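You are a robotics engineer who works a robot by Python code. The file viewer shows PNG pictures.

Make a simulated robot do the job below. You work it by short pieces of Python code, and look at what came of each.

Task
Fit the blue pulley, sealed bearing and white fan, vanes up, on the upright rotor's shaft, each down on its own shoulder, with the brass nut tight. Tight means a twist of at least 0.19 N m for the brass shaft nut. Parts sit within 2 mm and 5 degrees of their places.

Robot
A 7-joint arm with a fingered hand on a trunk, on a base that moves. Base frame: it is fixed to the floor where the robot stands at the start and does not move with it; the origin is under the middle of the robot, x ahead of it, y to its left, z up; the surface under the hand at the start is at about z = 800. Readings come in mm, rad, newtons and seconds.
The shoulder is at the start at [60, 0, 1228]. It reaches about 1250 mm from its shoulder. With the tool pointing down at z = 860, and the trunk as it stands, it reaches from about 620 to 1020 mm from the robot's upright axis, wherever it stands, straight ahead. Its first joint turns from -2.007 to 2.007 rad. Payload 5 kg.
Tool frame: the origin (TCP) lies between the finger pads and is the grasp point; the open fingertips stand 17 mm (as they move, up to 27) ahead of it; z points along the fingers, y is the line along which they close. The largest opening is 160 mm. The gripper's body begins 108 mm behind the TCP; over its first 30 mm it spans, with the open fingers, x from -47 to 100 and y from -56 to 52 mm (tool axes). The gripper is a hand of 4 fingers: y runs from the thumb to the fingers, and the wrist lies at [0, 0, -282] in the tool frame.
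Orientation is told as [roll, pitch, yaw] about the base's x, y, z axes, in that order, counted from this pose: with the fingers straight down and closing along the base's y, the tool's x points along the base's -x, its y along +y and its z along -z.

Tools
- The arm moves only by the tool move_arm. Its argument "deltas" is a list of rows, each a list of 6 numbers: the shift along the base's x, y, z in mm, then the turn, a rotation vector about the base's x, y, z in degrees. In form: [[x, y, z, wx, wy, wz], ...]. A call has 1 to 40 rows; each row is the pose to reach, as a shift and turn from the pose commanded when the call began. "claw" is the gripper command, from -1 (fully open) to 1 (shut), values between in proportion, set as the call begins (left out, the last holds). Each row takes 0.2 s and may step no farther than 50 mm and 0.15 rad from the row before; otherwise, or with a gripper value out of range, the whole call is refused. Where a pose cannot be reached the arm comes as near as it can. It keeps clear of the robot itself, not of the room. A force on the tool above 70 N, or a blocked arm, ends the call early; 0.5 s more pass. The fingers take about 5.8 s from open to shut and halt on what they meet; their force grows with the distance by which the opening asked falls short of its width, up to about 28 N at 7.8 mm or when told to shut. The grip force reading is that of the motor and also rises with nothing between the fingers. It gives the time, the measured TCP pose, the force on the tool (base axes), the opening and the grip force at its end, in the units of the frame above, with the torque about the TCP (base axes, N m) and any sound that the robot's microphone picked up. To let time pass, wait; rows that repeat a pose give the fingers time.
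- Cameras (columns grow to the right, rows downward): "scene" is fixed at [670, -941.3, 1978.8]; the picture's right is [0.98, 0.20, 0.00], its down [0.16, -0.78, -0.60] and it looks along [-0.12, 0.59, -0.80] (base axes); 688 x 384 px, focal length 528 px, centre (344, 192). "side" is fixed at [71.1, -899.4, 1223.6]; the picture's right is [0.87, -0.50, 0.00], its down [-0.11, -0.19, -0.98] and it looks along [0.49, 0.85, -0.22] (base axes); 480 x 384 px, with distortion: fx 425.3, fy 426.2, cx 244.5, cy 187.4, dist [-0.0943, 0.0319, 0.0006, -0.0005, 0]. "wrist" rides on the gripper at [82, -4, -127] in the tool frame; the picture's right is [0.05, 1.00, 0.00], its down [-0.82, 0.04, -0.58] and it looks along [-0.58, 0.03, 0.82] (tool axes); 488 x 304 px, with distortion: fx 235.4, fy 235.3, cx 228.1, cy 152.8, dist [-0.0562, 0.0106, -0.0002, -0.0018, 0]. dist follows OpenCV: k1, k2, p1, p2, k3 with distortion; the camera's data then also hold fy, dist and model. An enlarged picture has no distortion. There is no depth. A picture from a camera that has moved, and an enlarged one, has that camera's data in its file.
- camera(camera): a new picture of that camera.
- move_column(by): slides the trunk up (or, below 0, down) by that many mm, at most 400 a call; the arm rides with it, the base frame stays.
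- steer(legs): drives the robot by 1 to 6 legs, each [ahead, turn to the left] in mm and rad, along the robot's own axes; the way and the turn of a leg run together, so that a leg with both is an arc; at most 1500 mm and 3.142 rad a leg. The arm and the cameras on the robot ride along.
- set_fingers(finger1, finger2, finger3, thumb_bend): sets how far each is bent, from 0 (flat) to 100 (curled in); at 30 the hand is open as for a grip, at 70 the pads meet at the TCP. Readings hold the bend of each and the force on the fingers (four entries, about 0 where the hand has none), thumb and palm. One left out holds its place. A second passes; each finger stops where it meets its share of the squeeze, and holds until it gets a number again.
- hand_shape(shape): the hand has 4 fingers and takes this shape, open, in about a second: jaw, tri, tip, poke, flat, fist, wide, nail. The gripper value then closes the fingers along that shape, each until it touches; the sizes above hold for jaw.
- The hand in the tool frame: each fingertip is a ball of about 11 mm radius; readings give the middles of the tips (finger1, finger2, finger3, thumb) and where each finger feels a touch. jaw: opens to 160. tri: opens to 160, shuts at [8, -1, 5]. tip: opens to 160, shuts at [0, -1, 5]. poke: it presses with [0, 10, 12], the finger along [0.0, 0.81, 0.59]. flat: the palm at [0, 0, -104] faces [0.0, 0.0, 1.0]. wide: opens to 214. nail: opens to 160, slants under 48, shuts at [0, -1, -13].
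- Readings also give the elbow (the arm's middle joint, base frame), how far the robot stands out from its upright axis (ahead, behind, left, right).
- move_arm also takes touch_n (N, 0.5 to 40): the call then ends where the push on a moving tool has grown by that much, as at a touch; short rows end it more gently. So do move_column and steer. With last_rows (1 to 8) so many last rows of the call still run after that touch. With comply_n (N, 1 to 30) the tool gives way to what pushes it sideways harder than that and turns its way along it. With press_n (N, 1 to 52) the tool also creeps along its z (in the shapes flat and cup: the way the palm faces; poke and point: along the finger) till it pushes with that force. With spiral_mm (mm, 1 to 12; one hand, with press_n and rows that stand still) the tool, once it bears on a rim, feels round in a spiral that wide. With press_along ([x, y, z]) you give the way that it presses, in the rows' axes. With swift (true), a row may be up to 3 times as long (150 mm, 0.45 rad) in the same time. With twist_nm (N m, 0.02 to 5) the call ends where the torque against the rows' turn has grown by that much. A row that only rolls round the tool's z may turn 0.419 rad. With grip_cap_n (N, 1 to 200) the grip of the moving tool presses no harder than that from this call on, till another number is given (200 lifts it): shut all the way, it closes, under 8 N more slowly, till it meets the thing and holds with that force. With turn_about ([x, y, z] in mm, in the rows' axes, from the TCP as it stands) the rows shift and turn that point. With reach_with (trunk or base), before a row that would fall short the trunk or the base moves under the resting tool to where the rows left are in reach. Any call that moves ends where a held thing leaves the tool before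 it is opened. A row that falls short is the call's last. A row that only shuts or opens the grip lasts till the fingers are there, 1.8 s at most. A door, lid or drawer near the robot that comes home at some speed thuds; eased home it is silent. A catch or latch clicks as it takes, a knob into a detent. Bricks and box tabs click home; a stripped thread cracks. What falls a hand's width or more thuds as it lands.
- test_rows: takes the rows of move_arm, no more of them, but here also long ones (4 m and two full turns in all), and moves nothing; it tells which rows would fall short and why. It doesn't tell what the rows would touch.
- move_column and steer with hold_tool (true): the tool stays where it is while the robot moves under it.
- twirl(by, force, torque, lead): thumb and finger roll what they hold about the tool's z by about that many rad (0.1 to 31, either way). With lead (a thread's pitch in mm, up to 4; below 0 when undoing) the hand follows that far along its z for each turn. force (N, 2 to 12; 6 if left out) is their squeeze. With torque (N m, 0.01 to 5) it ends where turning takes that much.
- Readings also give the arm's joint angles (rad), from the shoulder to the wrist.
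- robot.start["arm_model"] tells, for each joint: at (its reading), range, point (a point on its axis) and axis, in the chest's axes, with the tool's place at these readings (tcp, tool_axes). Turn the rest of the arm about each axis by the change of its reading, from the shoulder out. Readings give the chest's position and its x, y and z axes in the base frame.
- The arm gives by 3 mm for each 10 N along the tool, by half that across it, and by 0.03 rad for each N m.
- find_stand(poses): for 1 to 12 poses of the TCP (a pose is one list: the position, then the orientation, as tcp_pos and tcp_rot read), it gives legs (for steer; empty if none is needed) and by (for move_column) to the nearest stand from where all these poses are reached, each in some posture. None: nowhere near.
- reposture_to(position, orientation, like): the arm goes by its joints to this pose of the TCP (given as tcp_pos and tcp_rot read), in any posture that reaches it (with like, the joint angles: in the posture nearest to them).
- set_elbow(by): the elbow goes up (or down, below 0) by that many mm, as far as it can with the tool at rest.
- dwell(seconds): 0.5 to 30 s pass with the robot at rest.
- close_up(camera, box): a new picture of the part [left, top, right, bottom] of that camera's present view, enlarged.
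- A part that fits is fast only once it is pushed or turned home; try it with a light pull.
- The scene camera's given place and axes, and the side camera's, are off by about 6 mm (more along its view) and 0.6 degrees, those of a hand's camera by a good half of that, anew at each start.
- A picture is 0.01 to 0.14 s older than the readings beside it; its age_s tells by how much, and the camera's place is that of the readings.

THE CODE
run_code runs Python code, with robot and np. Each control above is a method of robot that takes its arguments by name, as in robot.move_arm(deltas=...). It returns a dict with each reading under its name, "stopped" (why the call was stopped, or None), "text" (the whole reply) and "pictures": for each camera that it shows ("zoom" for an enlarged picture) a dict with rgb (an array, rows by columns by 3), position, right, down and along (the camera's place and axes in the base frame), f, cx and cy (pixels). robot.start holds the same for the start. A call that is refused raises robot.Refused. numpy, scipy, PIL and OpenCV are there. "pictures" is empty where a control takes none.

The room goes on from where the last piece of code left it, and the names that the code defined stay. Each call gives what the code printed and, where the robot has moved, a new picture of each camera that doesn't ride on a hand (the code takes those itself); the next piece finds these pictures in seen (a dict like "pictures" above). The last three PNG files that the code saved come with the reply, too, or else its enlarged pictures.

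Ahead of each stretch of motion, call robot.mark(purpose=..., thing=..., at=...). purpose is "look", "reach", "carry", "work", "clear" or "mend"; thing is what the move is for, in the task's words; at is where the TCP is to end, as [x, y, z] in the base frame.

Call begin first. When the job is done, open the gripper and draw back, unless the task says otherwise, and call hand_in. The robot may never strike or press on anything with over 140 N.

Request:
begin()

```text
The code runs in /workdir/runs/start0.
t: 0.0
tcp_pos: [649.9, 5.5, 1214.8]
tcp_rot: [0.001, -0.001, -0.001]
ft_force: [0.0, 0.3, 0.0]
ft_torque: [0.0, -0.03, -0.02]
width: 160.1
grasp_force: 0.0
shape: jaw
bend: [30.0, 30.0, 30.0, 30.0]
finger forces: [0.1, 0.0, 0.1, 0.0, 0.1, 0.0]
fingertips: [[30.3, 90.1, 6.7], [0.4, 89.8, 7.0], [-29.6, 90.9, 8.1], [-0.2, -92.1, 3.5]]
joint angles: [0.182, 0.271, 0.227, 1.85, -0.07, 1.03, -1.499]
elbow: [231.6, -20.9, 1697.7]
trunk travel left (down, up): [-583.0, 407.0]
robot x, y, heading: [-1.5, 2.8, -0.002]
stands out: [703.0, 310.0, 350.0, 350.0]
chest position: [-0.2, 1.0, 1227.8]
chest axes: [[1.0, 0.0, -0.0001], [0.0, 1.0, -0.0001], [0.0001, 0.0001, 1.0]]
at 0 s; pictures: scene, side
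```

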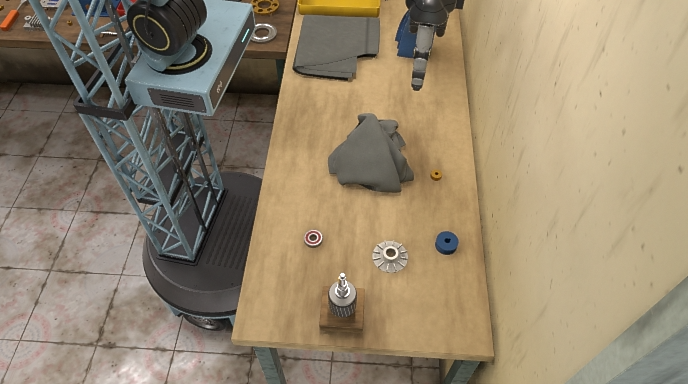

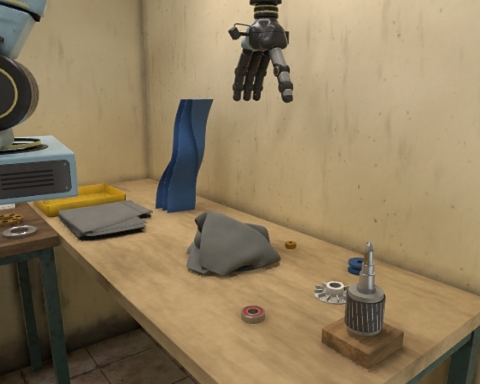

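```python
from PIL import Image
import cv2
print(robot.start.keys())
print(robot.start['arm_model'])
for k,p in robot.start['pictures'].items():
    print(k,{a:b for a,b in p.items() if a!='rgb'})
def zoom(cam,box,name=None):
    r=robot.close_up(camera=cam,box=box)
    p=r['pictures']['zoom']
    if name: Image.fromarray(p['rgb']).save(name)
    return p
z1=zoom('scene',[290,210,480,345],'z1.png')
z2=zoom('side',[300,230,420,375],'z2.png')
print({a:b for a,b in z1.items() if a!='rgb'},z1['rgb'].shape)
w=robot.camera(camera='wrist')
Image.fromarray(w['pictures']['wrist']['rgb']).save('w.png')
print({a:b for a,b in w['pictures']['wrist'].items() if a!='rgb'})
```

```text
dict_keys(['stopped', 'text', 't', 'tcp_pos', 'tcp_rot', 'ft_force', 'ft_torque', 'width', 'grasp_force', 'shape', 'bend', 'finger forces', 'fingertips', 'joint angles', 'elbow', 'trunk travel left (down, up)', 'robot x, y, heading', 'stands out', 'chest position', 'chest axes', 'pictures', 'arm_model'])
{'at': [0.18239, 0.26965, 0.22602, 1.84987, -0.06964, 1.02957, -1.49906], 'range': [[-1.95477, 1.95477], [-0.31416, 2.70526], [-2.56563, 2.56563], [0.03491, 2.56563], [-2.86234, 2.86234], [-2.00713, 2.00713], [-3.00197, 3.00197]], 'point': [[59.9, -0.1, -99.9], [59.9, -0.1, 0.1], [99.1, -7.3, 144.4], [232.3, -22.1, 470.0], [380.8, -14.4, 431.0], [648.6, 4.9, 269.6], [648.6, 4.9, 199.6]], 'axis': [[0.0001, 0.0001, -1.0], [0.1813, 0.9834, 0.0001], [0.2619, -0.0484, 0.9639], [-0.0357, 0.9976, 0.0598], [0.8549, 0.0615, -0.5151], [-0.0717, 0.9974, 0.0001], [0.0001, 0.0001, -1.0]], 'slides': [False, False, False, False, False, False, False], 'tcp': [648.7, 4.9, -12.1], 'tool_axes': [[-1.0, 0.0, -0.0001], [0.0, 1.0, 0.0001], [0.0001, 0.0001, -1.0]]}
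scene {'position': array([ 670. , -941.3, 1978.8]), 'right': array([0.9795, 0.2014, 0.    ]), 'down': array([ 0.1612, -0.7838, -0.5998]), 'along': array([-0.1208,  0.5875, -0.8002]), 'f': 527.5, 'cx': 344.0, 'cy': 192.0, 'age_s': 0.024}
wrist {'position': array([ 568. ,    2.2, 1342.6]), 'right': array([-5.160e-02,  9.987e-01, -7.000e-04]), 'down': array([0.8157, 0.0426, 0.5769]), 'along': array([ 0.5762,  0.0292, -0.8168]), 'f': 235.4, 'cx': 228.1, 'cy': 152.8, 'fy': 235.3, 'dist': array([-0.0562,  0.0106, -0.0002, -0.0018,  0.    ]), 'model': 'radial', 'age_s': 0.035}
side {'position': array([  71.1, -899.4, 1223.6]), 'right': array([ 0.8671, -0.4982,  0.    ]), 'down': array([-0.1072, -0.1866, -0.9766]), 'along': array([ 0.4865,  0.8468, -0.2152]), 'f': 425.3, 'cx': 244.5, 'cy': 187.4, 'fy': 426.2, 'dist': array([-0.0943,  0.0319,  0.0006, -0.0005,  0.    ]), 'model': 'radial', 'age_s': 0.045}
{'position': array([ 670. , -941.3, 1978.8]), 'right': array([0.9795, 0.2014, 0.    ]), 'down': array([ 0.1612, -0.7838, -0.5998]), 'along': array([-0.1208,  0.5875, -0.8002]), 'f': 1500.5, 'cx': 227.4, 'cy': -51.2, 'age_s': 0.024} (384, 688, 3)
{'position': array([ 568. ,    2.2, 1342.6]), 'right': array([-5.160e-02,  9.987e-01, -7.000e-04]), 'down': array([0.8157, 0.0426, 0.5769]), 'along': array([ 0.5762,  0.0292, -0.8168]), 'f': 235.4, 'cx': 228.1, 'cy': 152.8, 'fy': 235.3, 'dist': array([-0.0562,  0.0106, -0.0002, -0.0018,  0.    ]), 'model': 'radial', 'age_s': 0.035}
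at 0 s; pictures: z1.png, z2.png, w.png
```

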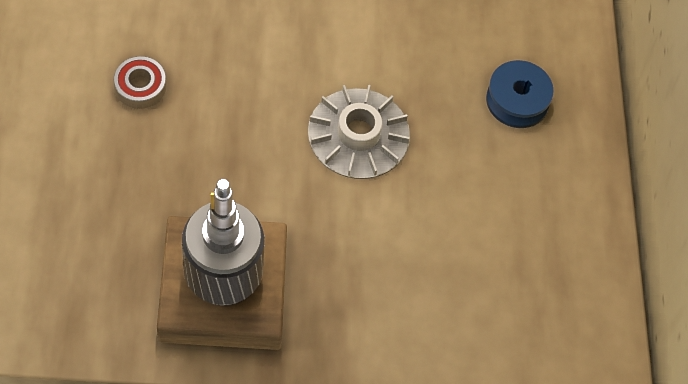

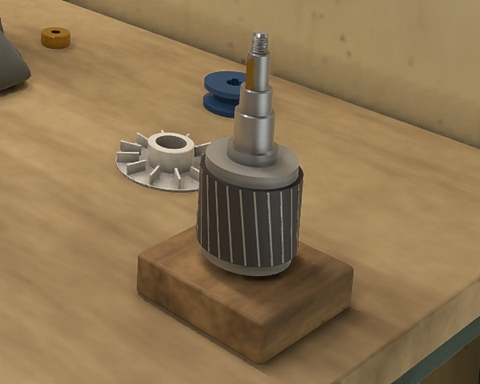

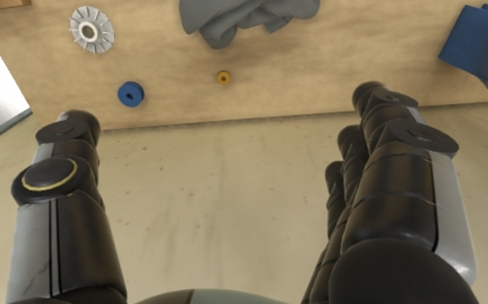

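```python
Z={}
def zc(cam,u,v,h,name):
    W,H=(688,384) if cam=='scene' else ((480,384) if cam=='side' else (488,304))
    w=h*W/H
    p=zoom(cam,[u-w/2,v-h/2,u+w/2,v+h/2]); Z[name]=p; return p
zc('scene',343,288,56,'s_rot');zc('scene',313,238,40,'s_bear');zc('scene',390,256,48,'s_fan');zc('scene',447,243,40,'s_pul');zc('scene',436,175,32,'s_nut')
zc('side',367,268,64,'d_rot');zc('side',253,314,48,'d_bear');zc('side',335,292,48,'d_fan');zc('side',358,265,40,'d_pul');zc('side',291,245,32,'d_nut')
zc('side',364,325,96,'d_rot2');zc('scene',343,305,70,'s_rot2')
def mosaic(names,cols,fn):
    ims=[Z[n]['rgb'] for n in names]
    while len(ims)%cols: ims.append(np.zeros_like(ims[0]))
    Image.fromarray(np.vstack([np.hstack(ims[i:i+cols]) for i in range(0,len(ims),cols)])).save(fn)
mosaic(['s_rot','s_bear','s_fan','s_pul','s_nut','s_rot2'],2,'a.png')
mosaic(['d_rot','d_bear','d_fan','d_pul','d_nut','d_rot2'],3,'b.png')
for k,p in Z.items(): print(k,p['f'],p['cx'],p['cy'],p['rgb'].shape)
```

```text
s_rot 3614.8 350.9 -465.8 (384, 688, 3)
s_bear 5064.2 641.6 -249.6 (384, 688, 3)
s_fan 4220.1 -24.0 -320.0 (384, 688, 3)
s_pul 5064.2 -644.8 -297.6 (384, 688, 3)
s_nut 6322.8 -758.7 395.8 (384, 688, 3)
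d_rot 2462.5 -480.1 -280.9 (384, 480, 3)
d_bear 3323.5 172.5 -804.3 (384, 480, 3)
d_fan 3300.4 -471.1 -627.5 (384, 480, 3)
d_pul 3953.9 -827.5 -536.1 (384, 480, 3)
d_nut 5066.8 -316.3 -495.4 (384, 480, 3)
d_rot2 1612.4 -225.4 -341.1 (384, 480, 3)
s_rot2 2893.8 349.5 -427.9 (384, 688, 3)
at 0 s; pictures: a.png, b.png
```

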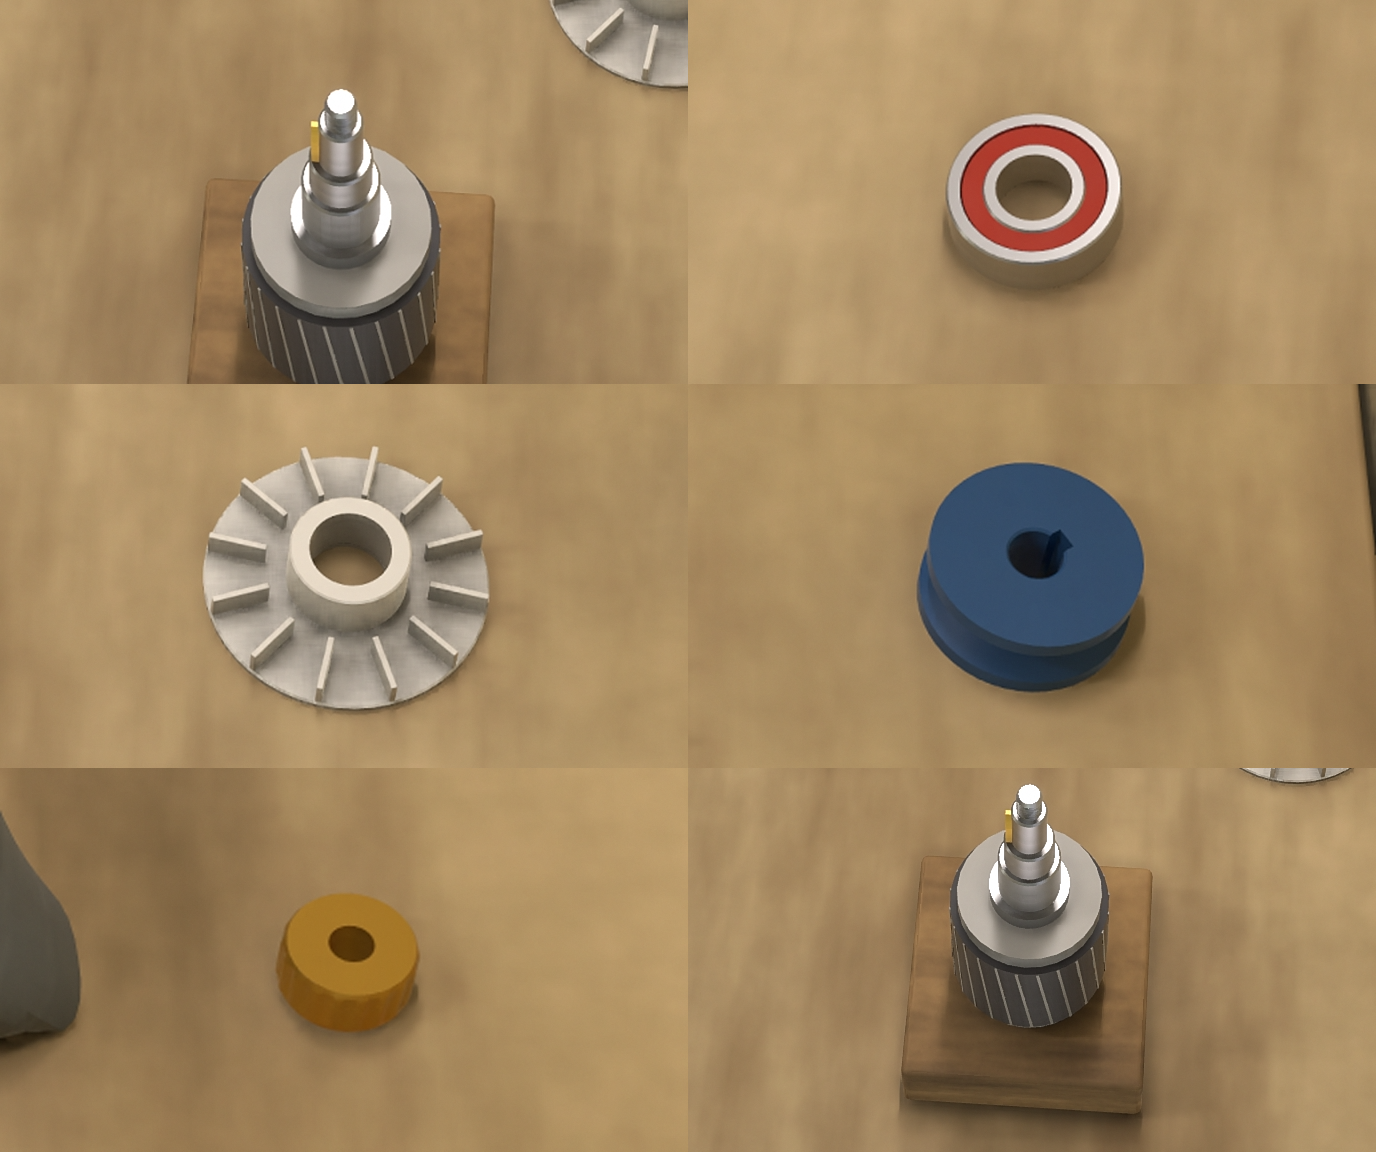

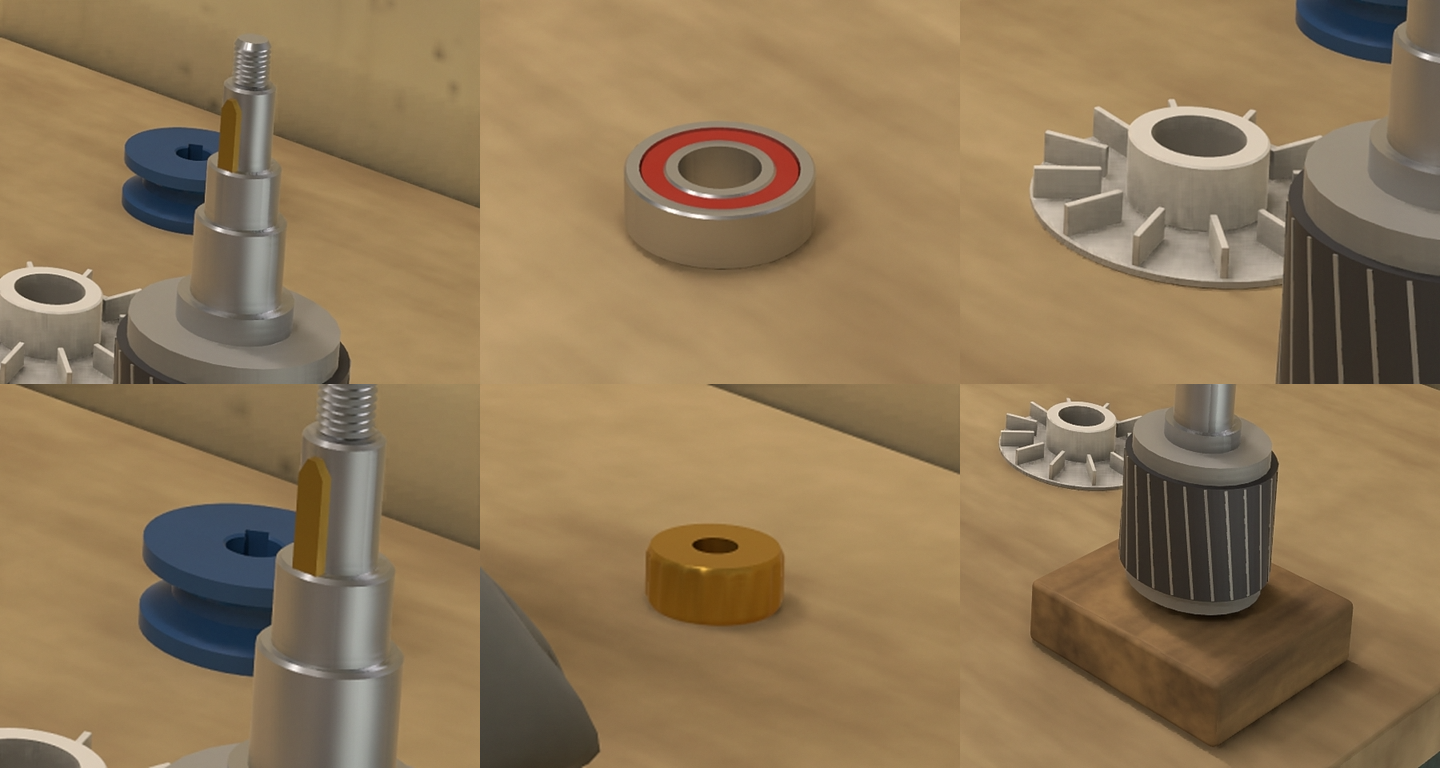

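```python
from scipy.spatial.transform import Rotation as Rot
from scipy.optimize import least_squares
def ray(p,u,v):
    if 'dist' in p:
        K=np.array([[p['f'],0,p['cx']],[0,p['fy'],p['cy']],[0,0,1]])
        x,y=cv2.undistortPoints(np.array([[[u,v]]],float),K,np.array(p['dist']))[0,0]
    else:
        x=(u-p['cx'])/p['f'];y=(v-p['cy'])/p['f']
    d=x*np.array(p['right'])+y*np.array(p['down'])+np.array(p['along'])
    return np.array(p['position'],float),d/np.linalg.norm(d)
def onz(p,u,v,z):
    o,d=ray(p,u,v);return o+d*(z-o[2])/d[2]
def tri(rs):
    A=np.zeros((3,3));b=np.zeros(3)
    for o,d in rs:
        M=np.eye(3)-np.outer(d,d);A+=M;b+=M@o
    x=np.linalg.solve(A,b)
    return x,[round(float(np.linalg.norm(np.cross(x-o,d))),2) for o,d in rs]
def proj(p,X):
    X=np.atleast_2d(X)-np.array(p['position'])
    x=X@p['right']/(X@p['along']);y=X@p['down']/(X@p['along'])
    return np.stack([x*p['f']+p['cx'],y*p['f']+p['cy']],1)
np.set_printoptions(precision=2,suppress=True,linewidth=160)
pts={'tip':(('s_rot',341,102),('d_rot',253,40)),'bear':(('s_bear',1034-688,187),('d_bear',720-480,167)),'fan':(('s_fan',350,549-384),('d_fan',1199-960,136)),'pul':(('s_pul',1035-688,553-384),('d_pul',254,543-384)),'nut':(('s_nut',352,943-768),('d_nut',715-480,545-384))}
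P0={}
for k,v in pts.items():
    x,e=tri([ray(Z[n],a,b) for n,a,b in v]);P0[k]=x
    print(k,x,e,[ (x-Z[n]['position'])@Z[n]['along']/Z[n]['f'] for n,a,b in v])
zc('wrist',93,30,58,'w_fan');zc('wrist',131,94,50,'w_pul');zc('wrist',224,78,50,'w_nut');zc('scene',422,60,70,'s_hand');zc('side',263,70,80,'d_hand')
mosaic(['w_fan','w_pul','w_nut'],3,'a.png')
mosaic(['s_hand'],1,'b.png');mosaic(['d_hand'],1,'c.png')
```

```text
tip [ 565.11 -436.26  993.37] [6.1, 6.1] [np.float64(0.3037290256881496), np.float64(0.2769816278344487)]
bear [ 451.83 -257.31  819.75] [7.71, 7.71] [np.float64(0.2676979266775614), np.float64(0.24548228664367078)]
fan [ 652.84 -266.01  828.5 ] [6.6, 6.6] [np.float64(0.3126169014972787), np.float64(0.2740254405933364)]
pul [ 787.76 -203.21  831.24] [5.81, 5.81] [np.float64(0.2641449414390127), np.float64(0.2586375446668109)]
nut [741.33  18.18 820.69] [6.47, 6.47] [np.float64(0.23435783317419331), np.float64(0.23481781155561662)]
at 0 s; pictures: a.png, b.png, c.png
```

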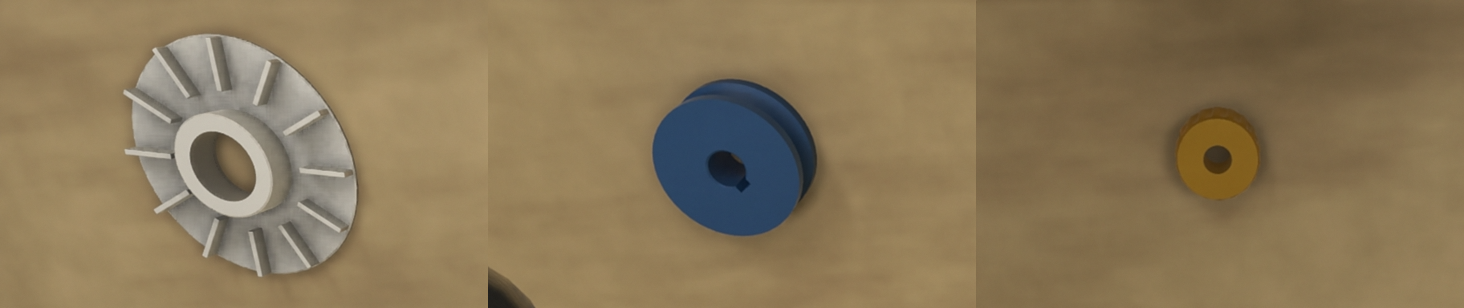

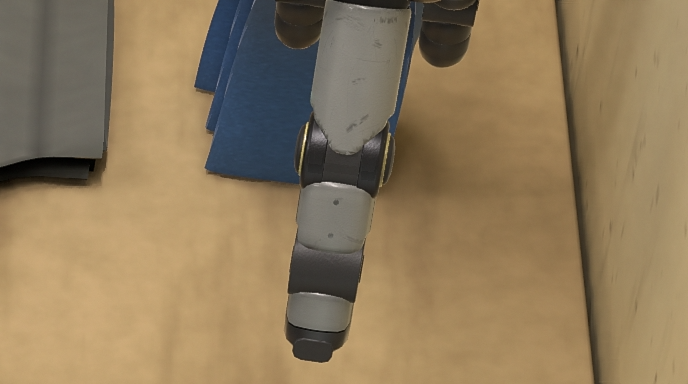

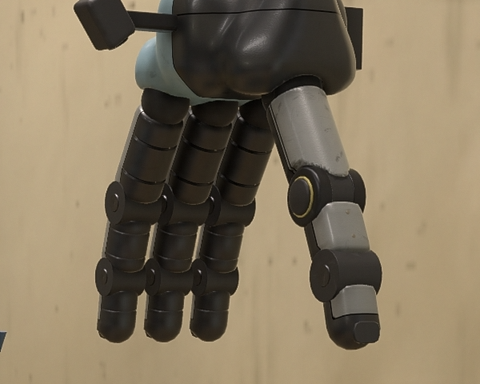

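```python
import copy
R0=np.diag([-1.,1,-1])
def Rtool(rot): return Rot.from_euler('xyz',rot).as_matrix()@R0
st=robot.start
def tips_base(r): return np.array(r['tcp_pos'])+np.array(r['fingertips'])@Rtool(r['tcp_rot']).T
tb=tips_base(st);print(tb)
print(proj(Z['d_hand'],tb),proj(Z['s_hand'],tb))
for n,u,v,k in [('w_fan',223,164,'fan'),('w_pul',727-488,167,'pul'),('w_nut',1217-976,159,'nut')]:
    print(k,onz(Z[n],u,v,P0[k][2]),P0[k], Z[n]['f'])
for nm,pos in [('fan',[653,-266,826]),('bear',[452,-257,818]),('pul',[788,-203,825]),('nut',[741,18,818]),('top',[565,-436,1030]),('top',[565,-436,930])]:
    for yaw in (0,-45,-90):
        d=np.array(pos)-np.array(st['tcp_pos'])
        r=robot.test_rows(deltas=[list(d)+[0,0,yaw]])
        print(nm,yaw,r['text'])
```

```text
[[ 619.7    95.64 1208.16]
 [ 649.6    95.31 1207.89]
 [ 679.6    96.38 1206.82]
 [ 650.01  -86.6  1211.21]]
[[115.89 336.25]
 [162.38 336.38]
 [206.57 337.9 ]
 [350.1  333.95]] [[290.92  73.69]
 [360.85  83.57]
 [431.49  93.06]
 [310.7  365.84]]
fan [ 647.77 -274.83  828.5 ] [ 652.84 -266.01  828.5 ] 1134.7
pul [ 780.59 -213.17  831.24] [ 787.76 -203.21  831.24] 1382.7
nut [734.29   0.34 820.69] [741.33  18.18 820.69] 1416.2
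fan 0 every row is in reach
fingertips at the last pose, as now bent (base frame): [[622.0, -177.0, 820.0], [652.0, -177.0, 820.0], [682.0, -177.0, 820.0], [652.0, -359.0, 823.0]]
fan -45 every row is in reach
fingertips at the last pose, as now bent (base frame): [[694.0, -182.0, 820.0], [715.0, -203.0, 820.0], [737.0, -224.0, 820.0], [587.0, -332.0, 823.0]]
fan -90 every row is in reach
fingertips at the last pose, as now bent (base frame): [[742.0, -237.0, 820.0], [742.0, -267.0, 820.0], [742.0, -297.0, 820.0], [560.0, -267.0, 823.0]]
bear 0 every row is in reach
fingertips at the last pose, as now bent (base frame): [[421.0, -168.0, 812.0], [451.0, -168.0, 812.0], [481.0, -168.0, 812.0], [451.0, -350.0, 815.0]]
bear -45 every row is in reach
fingertips at the last pose, as now bent (base frame): [[493.0, -173.0, 812.0], [514.0, -194.0, 812.0], [536.0, -215.0, 812.0], [386.0, -323.0, 815.0]]
bear -90 every row is in reach
fingertips at the last pose, as now bent (base frame): [[541.0, -228.0, 812.0], [541.0, -258.0, 812.0], [541.0, -288.0, 812.0], [359.0, -258.0, 815.0]]
pul 0 every row is in reach
fingertips at the last pose, as now bent (base frame): [[757.0, -114.0, 819.0], [787.0, -114.0, 819.0], [817.0, -114.0, 819.0], [787.0, -296.0, 822.0]]
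pul -45 every row is in reach
fingertips at the last pose, as now bent (base frame): [[829.0, -119.0, 819.0], [850.0, -140.0, 819.0], [872.0, -161.0, 819.0], [722.0, -269.0, 822.0]]
pul -90 every row is in reach
fingertips at the last pose, as now bent (base frame): [[877.0, -174.0, 819.0], [877.0, -204.0, 819.0], [877.0, -234.0, 819.0], [695.0, -204.0, 822.0]]
nut 0 every row is in reach
fingertips at the last pose, as now bent (base frame): [[710.0, 107.0, 812.0], [740.0, 107.0, 812.0], [770.0, 107.0, 812.0], [740.0, -75.0, 815.0]]
nut -45 every row is in reach
fingertips at the last pose, as now bent (base frame): [[782.0, 102.0, 812.0], [803.0, 81.0, 812.0], [825.0, 60.0, 812.0], [675.0, -48.0, 815.0]]
nut -90 every row is in reach
fingertips at the last pose, as now bent (base frame): [[830.0, 47.0, 812.0], [830.0, 17.0, 812.0], [830.0, -13.0, 812.0], [648.0, 17.0, 815.0]]
top 0 every row is in reach
fingertips at the last pose, as now bent (base frame): [[534.0, -347.0, 1024.0], [564.0, -347.0, 1024.0], [594.0, -347.0, 1024.0], [564.0, -529.0, 1027.0]]
top -45 every row is in reach
fingertips at the last pose, as now bent (base frame): [[606.0, -352.0, 1024.0], [627.0, -373.0, 1024.0], [649.0, -394.0, 1024.0], [499.0, -502.0, 1027.0]]
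top -90 every row is in reach
fingertips at the last pose, as now bent (base frame): [[654.0, -407.0, 1024.0], [654.0, -437.0, 1024.0], [654.0, -467.0, 1024.0], [472.0, -437.0, 1027.0]]
top 0 every row is in reach
fingertips at the last pose, as now bent (base frame): [[534.0, -347.0, 924.0], [564.0, -347.0, 924.0], [594.0, -347.0, 924.0], [564.0, -529.0, 927.0]]
top -45 every row is in reach
fingertips at the last pose, as now bent (base frame): [[606.0, -352.0, 924.0], [627.0, -373.0, 924.0], [649.0, -394.0, 924.0], [499.0, -502.0, 927.0]]
top -90 every row is in reach
fingertips at the last pose, as now bent (base frame): [[654.0, -407.0, 924.0], [654.0, -437.0, 924.0], [654.0, -467.0, 924.0], [472.0, -437.0, 927.0]]
at 0 s; pictures: scene, side
```

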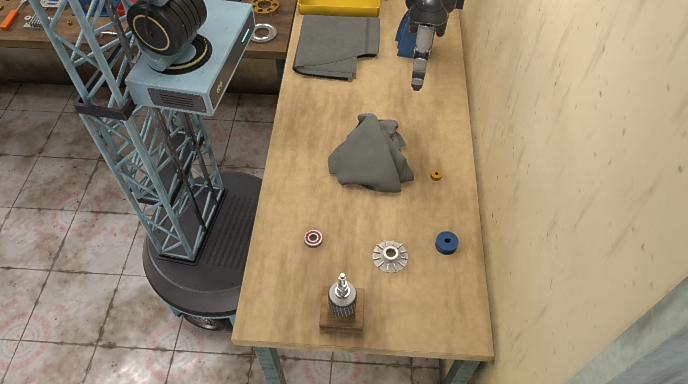

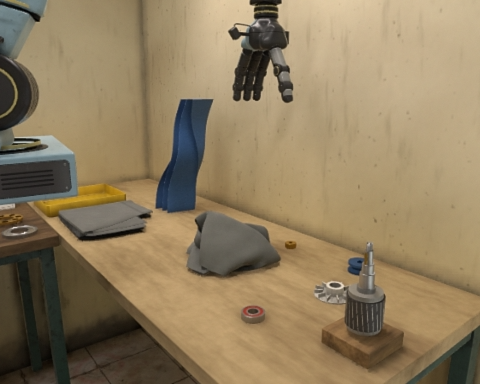

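```python
from scipy.ndimage import map_coordinates,gaussian_filter
def circ(C,R,a): return np.array(C)+R*np.stack([np.cos(a),np.sin(a),0*a],1)
def edges(p,C,R,a,win=4,sig=0.8):
    im=gaussian_filter(p['rgb'].astype(float),(sig,sig,0))
    q=proj(p,circ(C,R,a));t=proj(p,circ(C,R,a+1e-3))-q;t/=np.linalg.norm(t,axis=1)[:,None];n=np.stack([t[:,1],-t[:,0]],1)
    s=np.arange(-win,win+.01,.25);out=[];keep=[]
    for i in range(len(a)):
        pp=q[i]+s[:,None]*n[i]
        if pp.min()<1 or pp[:,0].max()>im.shape[1]-2 or pp[:,1].max()>im.shape[0]-2: continue
        v=np.stack([map_coordinates(im[...,c],[pp[:,1],pp[:,0]],order=1) for c in range(3)],1)
        g=np.linalg.norm(np.gradient(gaussian_filter(v,(2,0),mode='nearest'),axis=0),axis=1);j=g.argmax()
        if 1<j<len(s)-2: out.append(pp[j]);keep.append(i)
    return np.array(out)
def back(p,uv,z):
    uv=np.atleast_2d(uv);d=((uv[:,0]-p['cx'])/p['f'])[:,None]*p['right']+((uv[:,1]-p['cy'])/p['f'])[:,None]*p['down']+p['along']
    return p['position']+d*((z-p['position'][2])/d[:,2])[:,None]
def fitc(p,C,R,a=None,win=4,fixR=False,it=3):
    if a is None: a=np.linspace(0,2*np.pi,90,endpoint=False)
    C=np.array(C,float)
    for k in range(it):
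        e=edges(p,C,R,a,win if k<it-1 else min(win,3));X=back(p,e,C[2])
        f=lambda x:np.linalg.norm(X[:,:2]-x[:2],axis=1)-(R if fixR else x[2])
        s=least_squares(f,[C[0],C[1],R],loss='cauchy',f_scale=0.15);C[:2]=s.x[:2]
        if not fixR:R=s.x[2]
    return C,R,float(np.median(np.abs(s.fun)))
OBS=[]
rad={'bear':23.3,'fan':19,'pul':28,'nut':5.3,'tip':4}
wp={'fan':('w_fan',223,164),'pul':('w_pul',727-488,167),'nut':('w_nut',1217-976,159)}
for k,v in pts.items():
    for n,a,b in list(v)+([wp[k]] if k in wp else []):
        C=onz(Z[n],a,b,P0[k][2])
        R={'bear':19.6,'fan':13,'pul':28 if n[0]!='d' else 7.4,'nut':5.3,'tip':4}[k]
        if k!='tip' and n!='d_pul': C,R,e=fitc(Z[n],C,R)
        else: e=0
        uv=proj(Z[n],C)[0];print(k,n,C,round(R,2),round(e,2),uv,(a,b))
        OBS.append((k,{'s':'scene','d':'side','w':'wrist'}[n[0]],Z[n],uv,0.3))
def up(p,box,s=3):
    return cv2.resize(p['rgb'][box[1]:box[3],box[0]:box[2]],None,fx=s,fy=s,interpolation=cv2.INTER_CUBIC)
Image.fromarray(up(Z['d_rot'],[120,20,360,384],3)).save('a.png')
Image.fromarray(up(Z['d_fan'],[50,80,380,300],4)).save('b.png')
Image.fromarray(up(Z['s_rot'],[270,70,410,280],5)).save('c.png')
```

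```text
tip s_rot [ 561.85 -430.27  993.37] 4 0 [341.02 102.03] (341, 102)
tip d_rot [ 562.31 -446.18  993.37] 4 0 [252.93  40.01] (253, 40)
bear s_bear [ 446.62 -249.94  819.75] 19.99 0.05 [345.48 186.99] (346, 187)
bear d_bear [ 452.42 -268.29  819.75] 19.72 0.09 [239.32 166.83] (240, 167)
fan s_fan [ 649.59 -259.26  828.5 ] 12.97 0.07 [350.2  164.87] (350, 165)
fan d_fan [ 651.87 -275.31  828.5 ] 12.78 0.02 [238.53 135.47] (239, 136)
fan w_fan [ 648.7  -275.28  828.5 ] 12.59 0.01 [222.5  166.53] (223, 164)
pul s_pul [ 785.47 -197.13  831.24] 28.33 0.07 [347.95 169.15] (347, 169)
pul d_pul [ 785.91 -212.08  831.24] 7.4 0 [253.89 159.01] (254, 159)
pul w_pul [ 781.51 -213.75  831.24] 27.59 0.02 [237.89 169.22] (239, 167)
nut s_nut [737.66  24.93 820.69] 5.43 0.03 [351.14 175.46] (352, 175)
nut d_nut [739.51   6.56 820.69] 5.35 0.03 [234.74 161.15] (235, 161)
nut w_nut [734.43   0.38 820.69] 5.23 0.02 [241.06 159.45] (241, 159)
at 0 s; pictures: a.png, b.png, c.png
```

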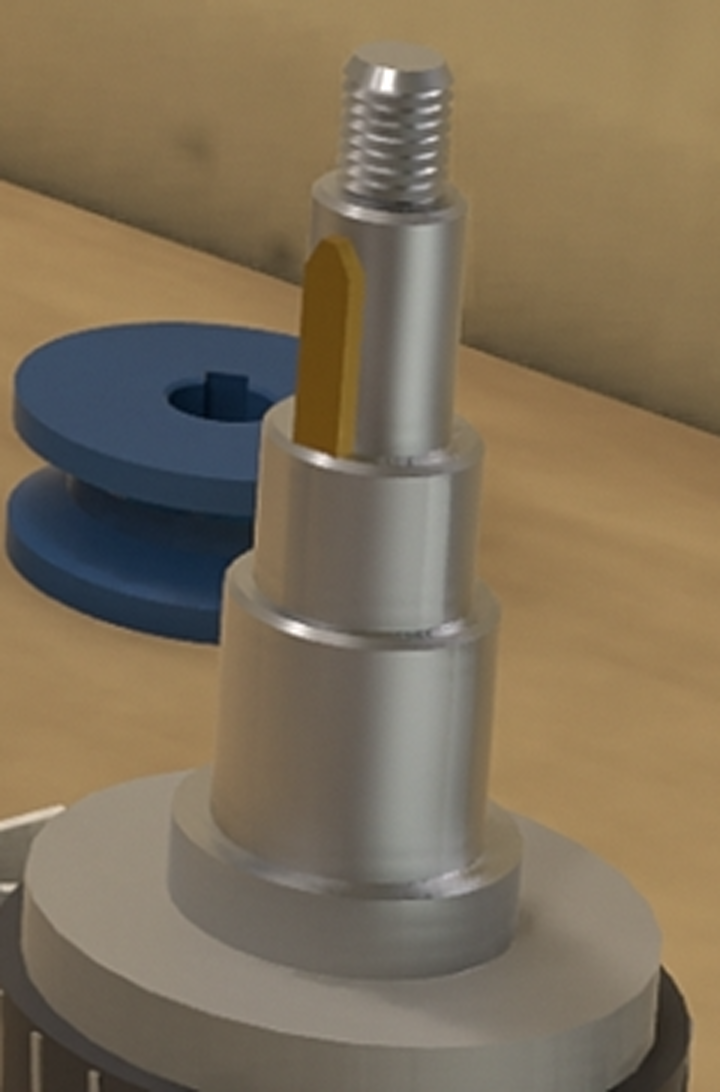

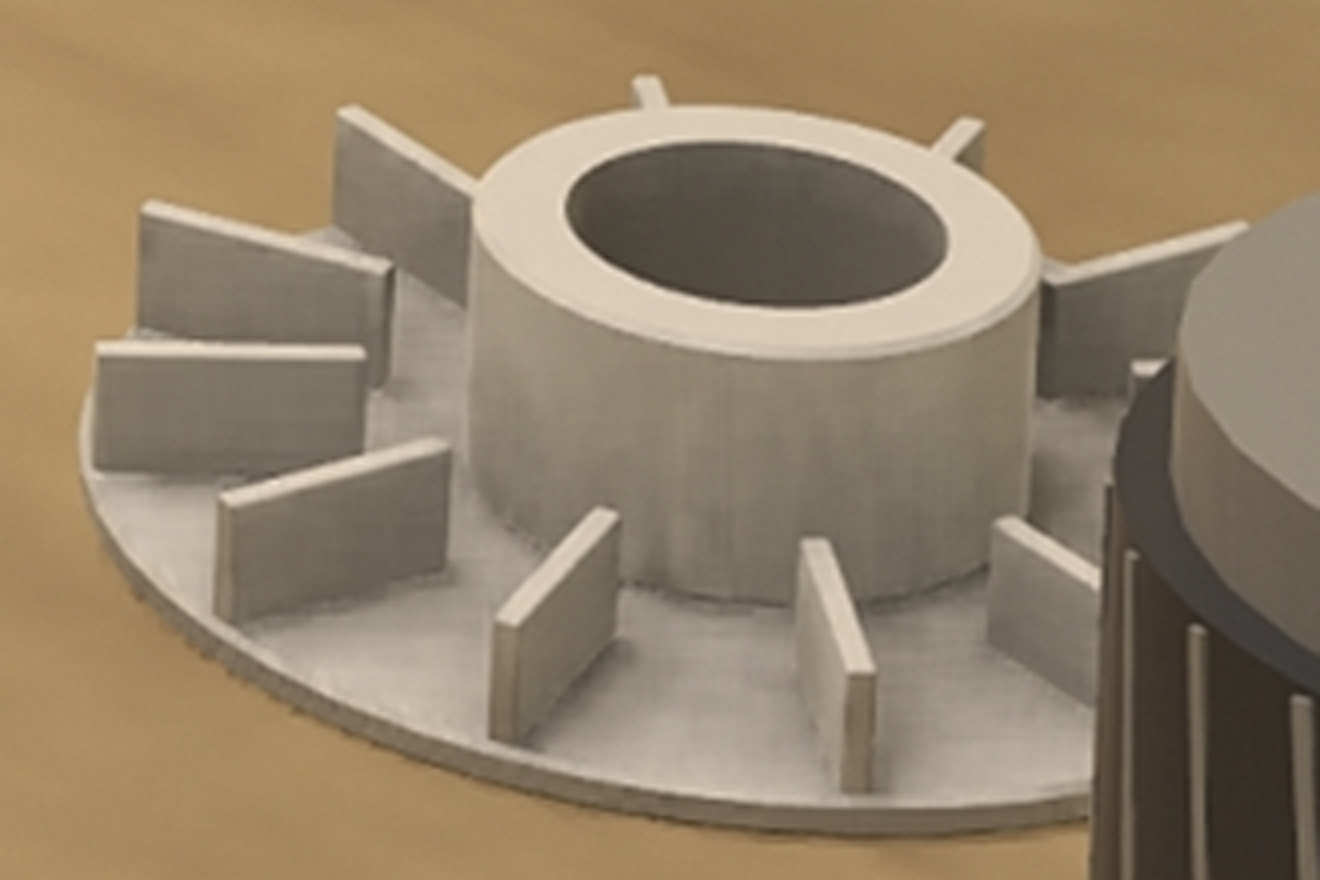

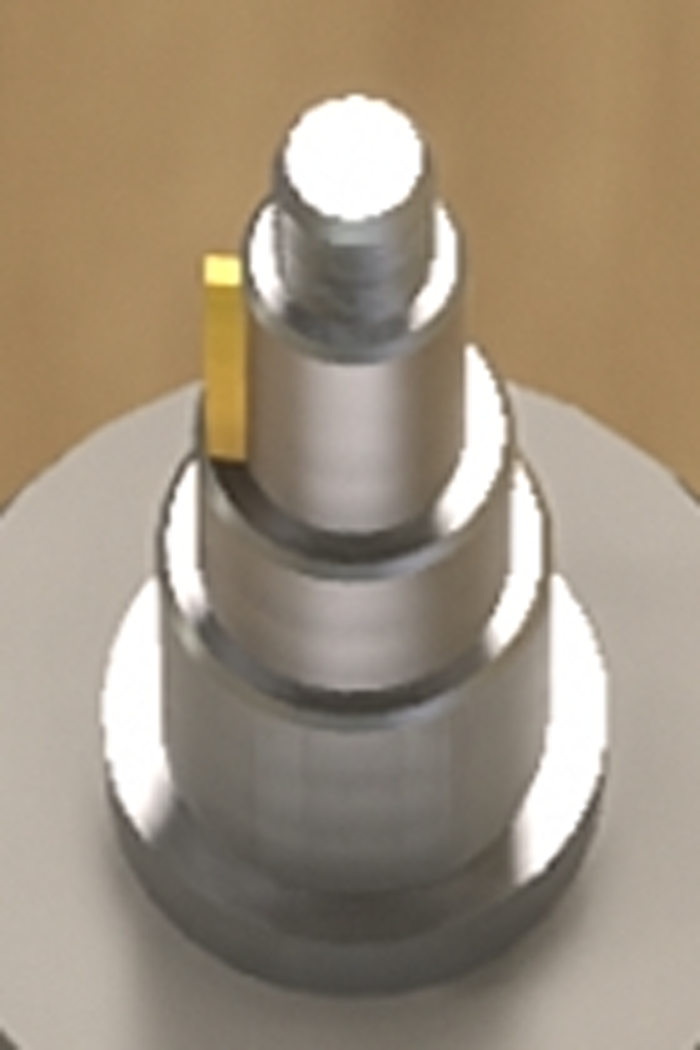

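```python
def fitz(p,C,R,a,win=5):
    C=np.array(C,float)
    for k in range(3):
        e=edges(p,C,R,a,win if k==0 else 3)
        s=least_squares(lambda z:np.linalg.norm(back(p,e,z[0])[:,:2]-C[:2],axis=1)-R,[C[2]],loss='cauchy',f_scale=.3);C[2]=s.x[0]
    return C[2]
def near(p,C,w=50,n=30,off=0):
    d=p['position']-np.array(C);return np.arctan2(d[1],d[0])+np.radians(np.linspace(-w,w,n)+off)
C=np.array([452.42,-268.29,819.75]);print('bear h',C[2]-fitz(Z['d_bear'],C-[0,0,14],23.2,near(Z['d_bear'],C)))
C=np.array([651.87,-275.31,828.5]);print('fan h',C[2]-fitz(Z['d_fan'],C-[0,0,20],44.6,near(Z['d_fan'],C,30,off=-15)))
C,R,e=fitc(Z['d_pul'],[785.91,-212.08,831.24],27.8,near(Z['d_pul'],C,90,60,-90));print(C,R,e)
C=np.array([785.91,-212.08,831.24]);print('pul h',C[2]-fitz(Z['d_pul'],C-[0,0,22],27.8,near(Z['d_pul'],C,25,off=-30),8))
C=np.array([739.51,6.56,820.69]);print('nut h',C[2]-fitz(Z['d_nut'],C-[0,0,14],15.5,near(Z['d_nut'],C)))
# bundle adjustment
def corr(p,c):
    q=dict(p);M=np.stack([p['right'],p['down'],p['along']],1).astype(float)
    U,_,Vt=np.linalg.svd(M);M=U@Vt
    q['position']=np.array(p['position'])+M@c[:3];M2=M@Rot.from_rotvec(np.radians(c[3:])).as_matrix()
    q['right'],q['down'],q['along']=M2.T;return q
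KN=[('side',Z['d_hand'],tb[0],(117.5,322),1.),('side',Z['d_hand'],tb[1],(163,322),1.),('side',Z['d_hand'],tb[2],(208.5,322),1.),('side',Z['d_hand'],tb[3],(352,322),1.),
    ('scene',Z['s_hand'],tb[0],(298,24),1.5),('scene',Z['s_hand'],tb[2],(443,43),1.5),('scene',Z['s_hand'],tb[3],(317,321),1.5)]
H={'bear':14,'fan':20,'pul':22,'nut':14}
names=['tip','bear','fan','pul','nut']
ZT=[800,5.]
def BA(verbose=True):
    global CAM,P,zt
    def f(x):
        cam={'scene':x[0:6],'side':x[6:12],'wrist':x[12:18]};zt=x[18];Pp={k:x[19+3*i:22+3*i] for i,k in enumerate(names)}
        r=[cam['scene']/[4,4,8,.45,.45,.45],cam['side']/[4,4,8,.45,.45,.45],cam['wrist']/[2,2,3,.25,.25,.25],[(zt-ZT[0])/ZT[1]]]
        for k in H:r.append([(Pp[k][2]-H[k]-zt)/0.7])
        for k,c,p,uv,s in OBS:
            X=Pp[k] if isinstance(k,str) else Pp[k[0]]+k[1]
            q=corr(p,cam[c]);r.append((proj(q,X)[0]-uv)*((X-q['position'])@q['along'])/q['f']/s)
        for c,p,X,uv,s in KN:
            q=corr(p,cam[c]);r.append((proj(q,X)[0]-uv)*((X-q['position'])@q['along'])/q['f']/s)
        return np.concatenate(r)
    x0=np.concatenate([np.zeros(18),[800]]+[P0[k] for k in names]);s=least_squares(f,x0)
    x=s.x;sd=np.sqrt(np.diag(np.linalg.inv(s.jac.T@s.jac)))
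    CAM={'scene':x[0:6],'side':x[6:12],'wrist':x[12:18]};zt=x[18];P={k:x[19+3*i:22+3*i] for i,k in enumerate(names)}
    if verbose:
        print(CAM,zt,sd[18],'cost',2*s.cost,len(s.fun)-len(x))
        for i,k in enumerate(names):print(k,P[k],sd[19+3*i:22+3*i])
        print(s.fun[19:])
BA()
```

```text
bear h 13.417446877974385
fan h 19.708719808704814
[ 785.65 -213.33  831.24] 28.446333670968343 0.022950498977824196
pul h 24.411113820172318
nut h 13.874490781980057
{'scene': array([ 2.65,  1.92,  7.08, -0.74, -0.19, -0.16]), 'side': array([-4.19,  0.53, -3.19, -0.39,  0.14,  0.2 ]), 'wrist': array([ 1.78, -0.21,  1.46,  0.02,  0.33, -0.01])} 798.5028735085283 1.7783972186735102 cost 18.72963299369763 29
tip [ 564.1  -443.02  985.3 ] [1.42 2.08 1.4 ]
bear [ 449.41 -267.58  812.14] [1.64 1.93 1.81]
fan [ 650.98 -274.47  819.04] [1.44 1.81 1.78]
pul [ 785.73 -211.97  821.13] [1.51 1.73 1.81]
nut [737.1    5.18 811.68] [1.32 1.63 1.78]
[-0.51  0.76  0.89 -1.18  0.04  0.11 -0.09 -0.06 -0.09  0.18 -0.04 -0.34  0.27 -0.1  -0.16  0.45 -0.06 -0.01 -0.27 -0.34  0.44  0.52  0.23  0.07 -0.09  0.21
 -0.01 -0.71 -0.04 -0.07 -0.25  0.31  0.21  0.3  -0.63  1.1  -0.07 -1.2   0.67  0.03 -0.19  0.27  0.4  -0.45]
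at 0 s; pictures: none, as the robot has not moved
```

```python
H['pul']=23.5;BA()
def C_(n): return corr(Z[n],CAM[{'s':'scene','d':'side','w':'wrist'}[n[0]]])
def sample(p,X):
    uv=proj(p,X.reshape(-1,3)).reshape(X.shape[0],X.shape[1],2).astype(np.float32)
    return cv2.remap(p['rgb'],uv[...,0],uv[...,1],cv2.INTER_CUBIC)
def topview(p,C,half,s=8,rings=()):
    g=(np.arange(int(2*half*s))+.5)/s-half;xx,yy=np.meshgrid(g,-g)
    im=sample(p,np.stack([C[0]+xx,C[1]+yy,C[2]+0*xx],-1)).copy()
    for r in rings: cv2.circle(im,(int(half*s*16-8),)*2,int(r*s*16),(0,255,0),1,cv2.LINE_AA,4)
    return im
def sideview(p,C,half,z0,z1,s=8,grid=5):
    d=np.array(C[:2])-p['position'][:2];d/=np.linalg.norm(d);r=np.array([d[1],-d[0]])
    g=(np.arange(int(2*half*s))+.5)/s-half;zz=z1-(np.arange(int((z1-z0)*s))+.5)/s;xx,zz=np.meshgrid(g,zz)
    im=sample(p,np.stack([C[0]+xx*r[0],C[1]+xx*r[1],zz],-1)).copy()
    for z in range(int(np.ceil(z0/grid))*grid,int(z1),grid):
        y=int((z1-z)*s);cv2.line(im,(0,y),(12,y),(0,255,0),1);cv2.putText(im,str(z),(14,y+4),0,.4,(0,255,0),1);cv2.line(im,(int(half*s)-3,y),(int(half*s)+3,y),(0,255,0),1)
    return im
def overlay(p,circs,box=None,s=3,ptsl=()):
    if box is None: box=[0,0,p['rgb'].shape[1],p['rgb'].shape[0]]
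    im=up(p,box,s).copy();a=np.linspace(0,2*np.pi,48,endpoint=False)
    for C,R in circs:
        for q in (proj(p,circ(C,R,a))-box[:2]+.5)*s-.5: cv2.circle(im,(int(q[0]*16),int(q[1]*16)),16,(0,255,0),-1,cv2.LINE_AA,4)
    for X in ptsl:
        q=((proj(p,X)-box[:2]+.5)*s-.5)[0];cv2.circle(im,(int(q[0]*16),int(q[1]*16)),32,(255,0,0),-1,cv2.LINE_AA,4)
    return im
T=P['tip'];dz=lambda z:np.array([0,0,z])
prof=[(0,4),(-13,7),(-36,10),(-51,12.5),(-75,16),(-82,29.5)]
kp=[T+dz(z)+9.5*np.array([np.cos(np.radians(192)),np.sin(np.radians(192)),0])+w*np.array([-np.sin(np.radians(192)),np.cos(np.radians(192)),0]) for z in(-20,-36) for w in(-2.5,2.5)]
a=overlay(C_('d_rot'),[(T+dz(z),r) for z,r in prof],[120,20,360,370],3,kp);b=overlay(C_('s_rot'),[(T+dz(z),r) for z,r in prof],[270,70,410,280],5,kp)
Image.fromarray(np.hstack([a,b])).save('a.png')
Image.fromarray(np.hstack([np.clip(topview(C_(n),P['pul'],15,16,(7.3,))*2.,0,255).astype(np.uint8) for n in('s_pul','w_pul','d_pul')])).save('b.png')
Image.fromarray(np.hstack([topview(C_(n),P['fan']-dz(9),50,6,(25,44)) for n in('s_fan','w_fan')])).save('c.png')
ps=corr(st['pictures']['scene'],CAM['scene'])
for uv in [(493,356),(233,339),(480,230),(466,80),(262,190),(485,230),(470,80)]: print(uv,onz(ps,*uv,zt))
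```

```text
{'scene': array([ 1.84,  1.24,  7.04, -0.79, -0.13, -0.23]), 'side': array([-3.87,  0.86, -3.21, -0.37,  0.15,  0.09]), 'wrist': array([ 1.71, -0.01,  1.37, -0.04,  0.32, -0.03])} 798.2922022985668 1.7784682382067878 cost 17.201581964906254 29
tip [ 564.67 -443.23  985.5 ] [1.42 2.08 1.4 ]
bear [ 450.22 -267.88  811.96] [1.64 1.93 1.81]
fan [ 651.75 -274.78  819.23] [1.44 1.81 1.78]
pul [ 786.45 -212.25  821.67] [1.51 1.73 1.81]
nut [737.84   4.97 811.78] [1.32 1.63 1.78]
[-0.47  1.34 -0.18 -0.73  0.02  0.05 -0.04 -0.03 -0.06  0.21 -0.08 -0.34  0.21  0.03 -0.19  0.58  0.08  0.03 -0.29 -0.49  0.43  0.21 -0.01  0.12  0.01  0.28
 -0.   -0.57  0.05 -0.15 -0.21  0.22  0.26  0.27 -0.58  1.12 -0.08 -1.08  0.64 -0.06 -0.22  0.24  0.34 -0.47]
(493, 356) [ 916.98 -477.65  798.29]
(233, 339) [ 332.89 -560.5   798.29]
(480, 230) [ 869.37 -147.8   798.29]
(466, 80) [791.84 422.9  798.29]
(262, 190) [ 272.88 -140.8   798.29]
(485, 230) [ 882.17 -145.1   798.29]
(470, 80) [804.6  425.59 798.29]
at 0 s; pictures: a.png, b.png, c.png
```

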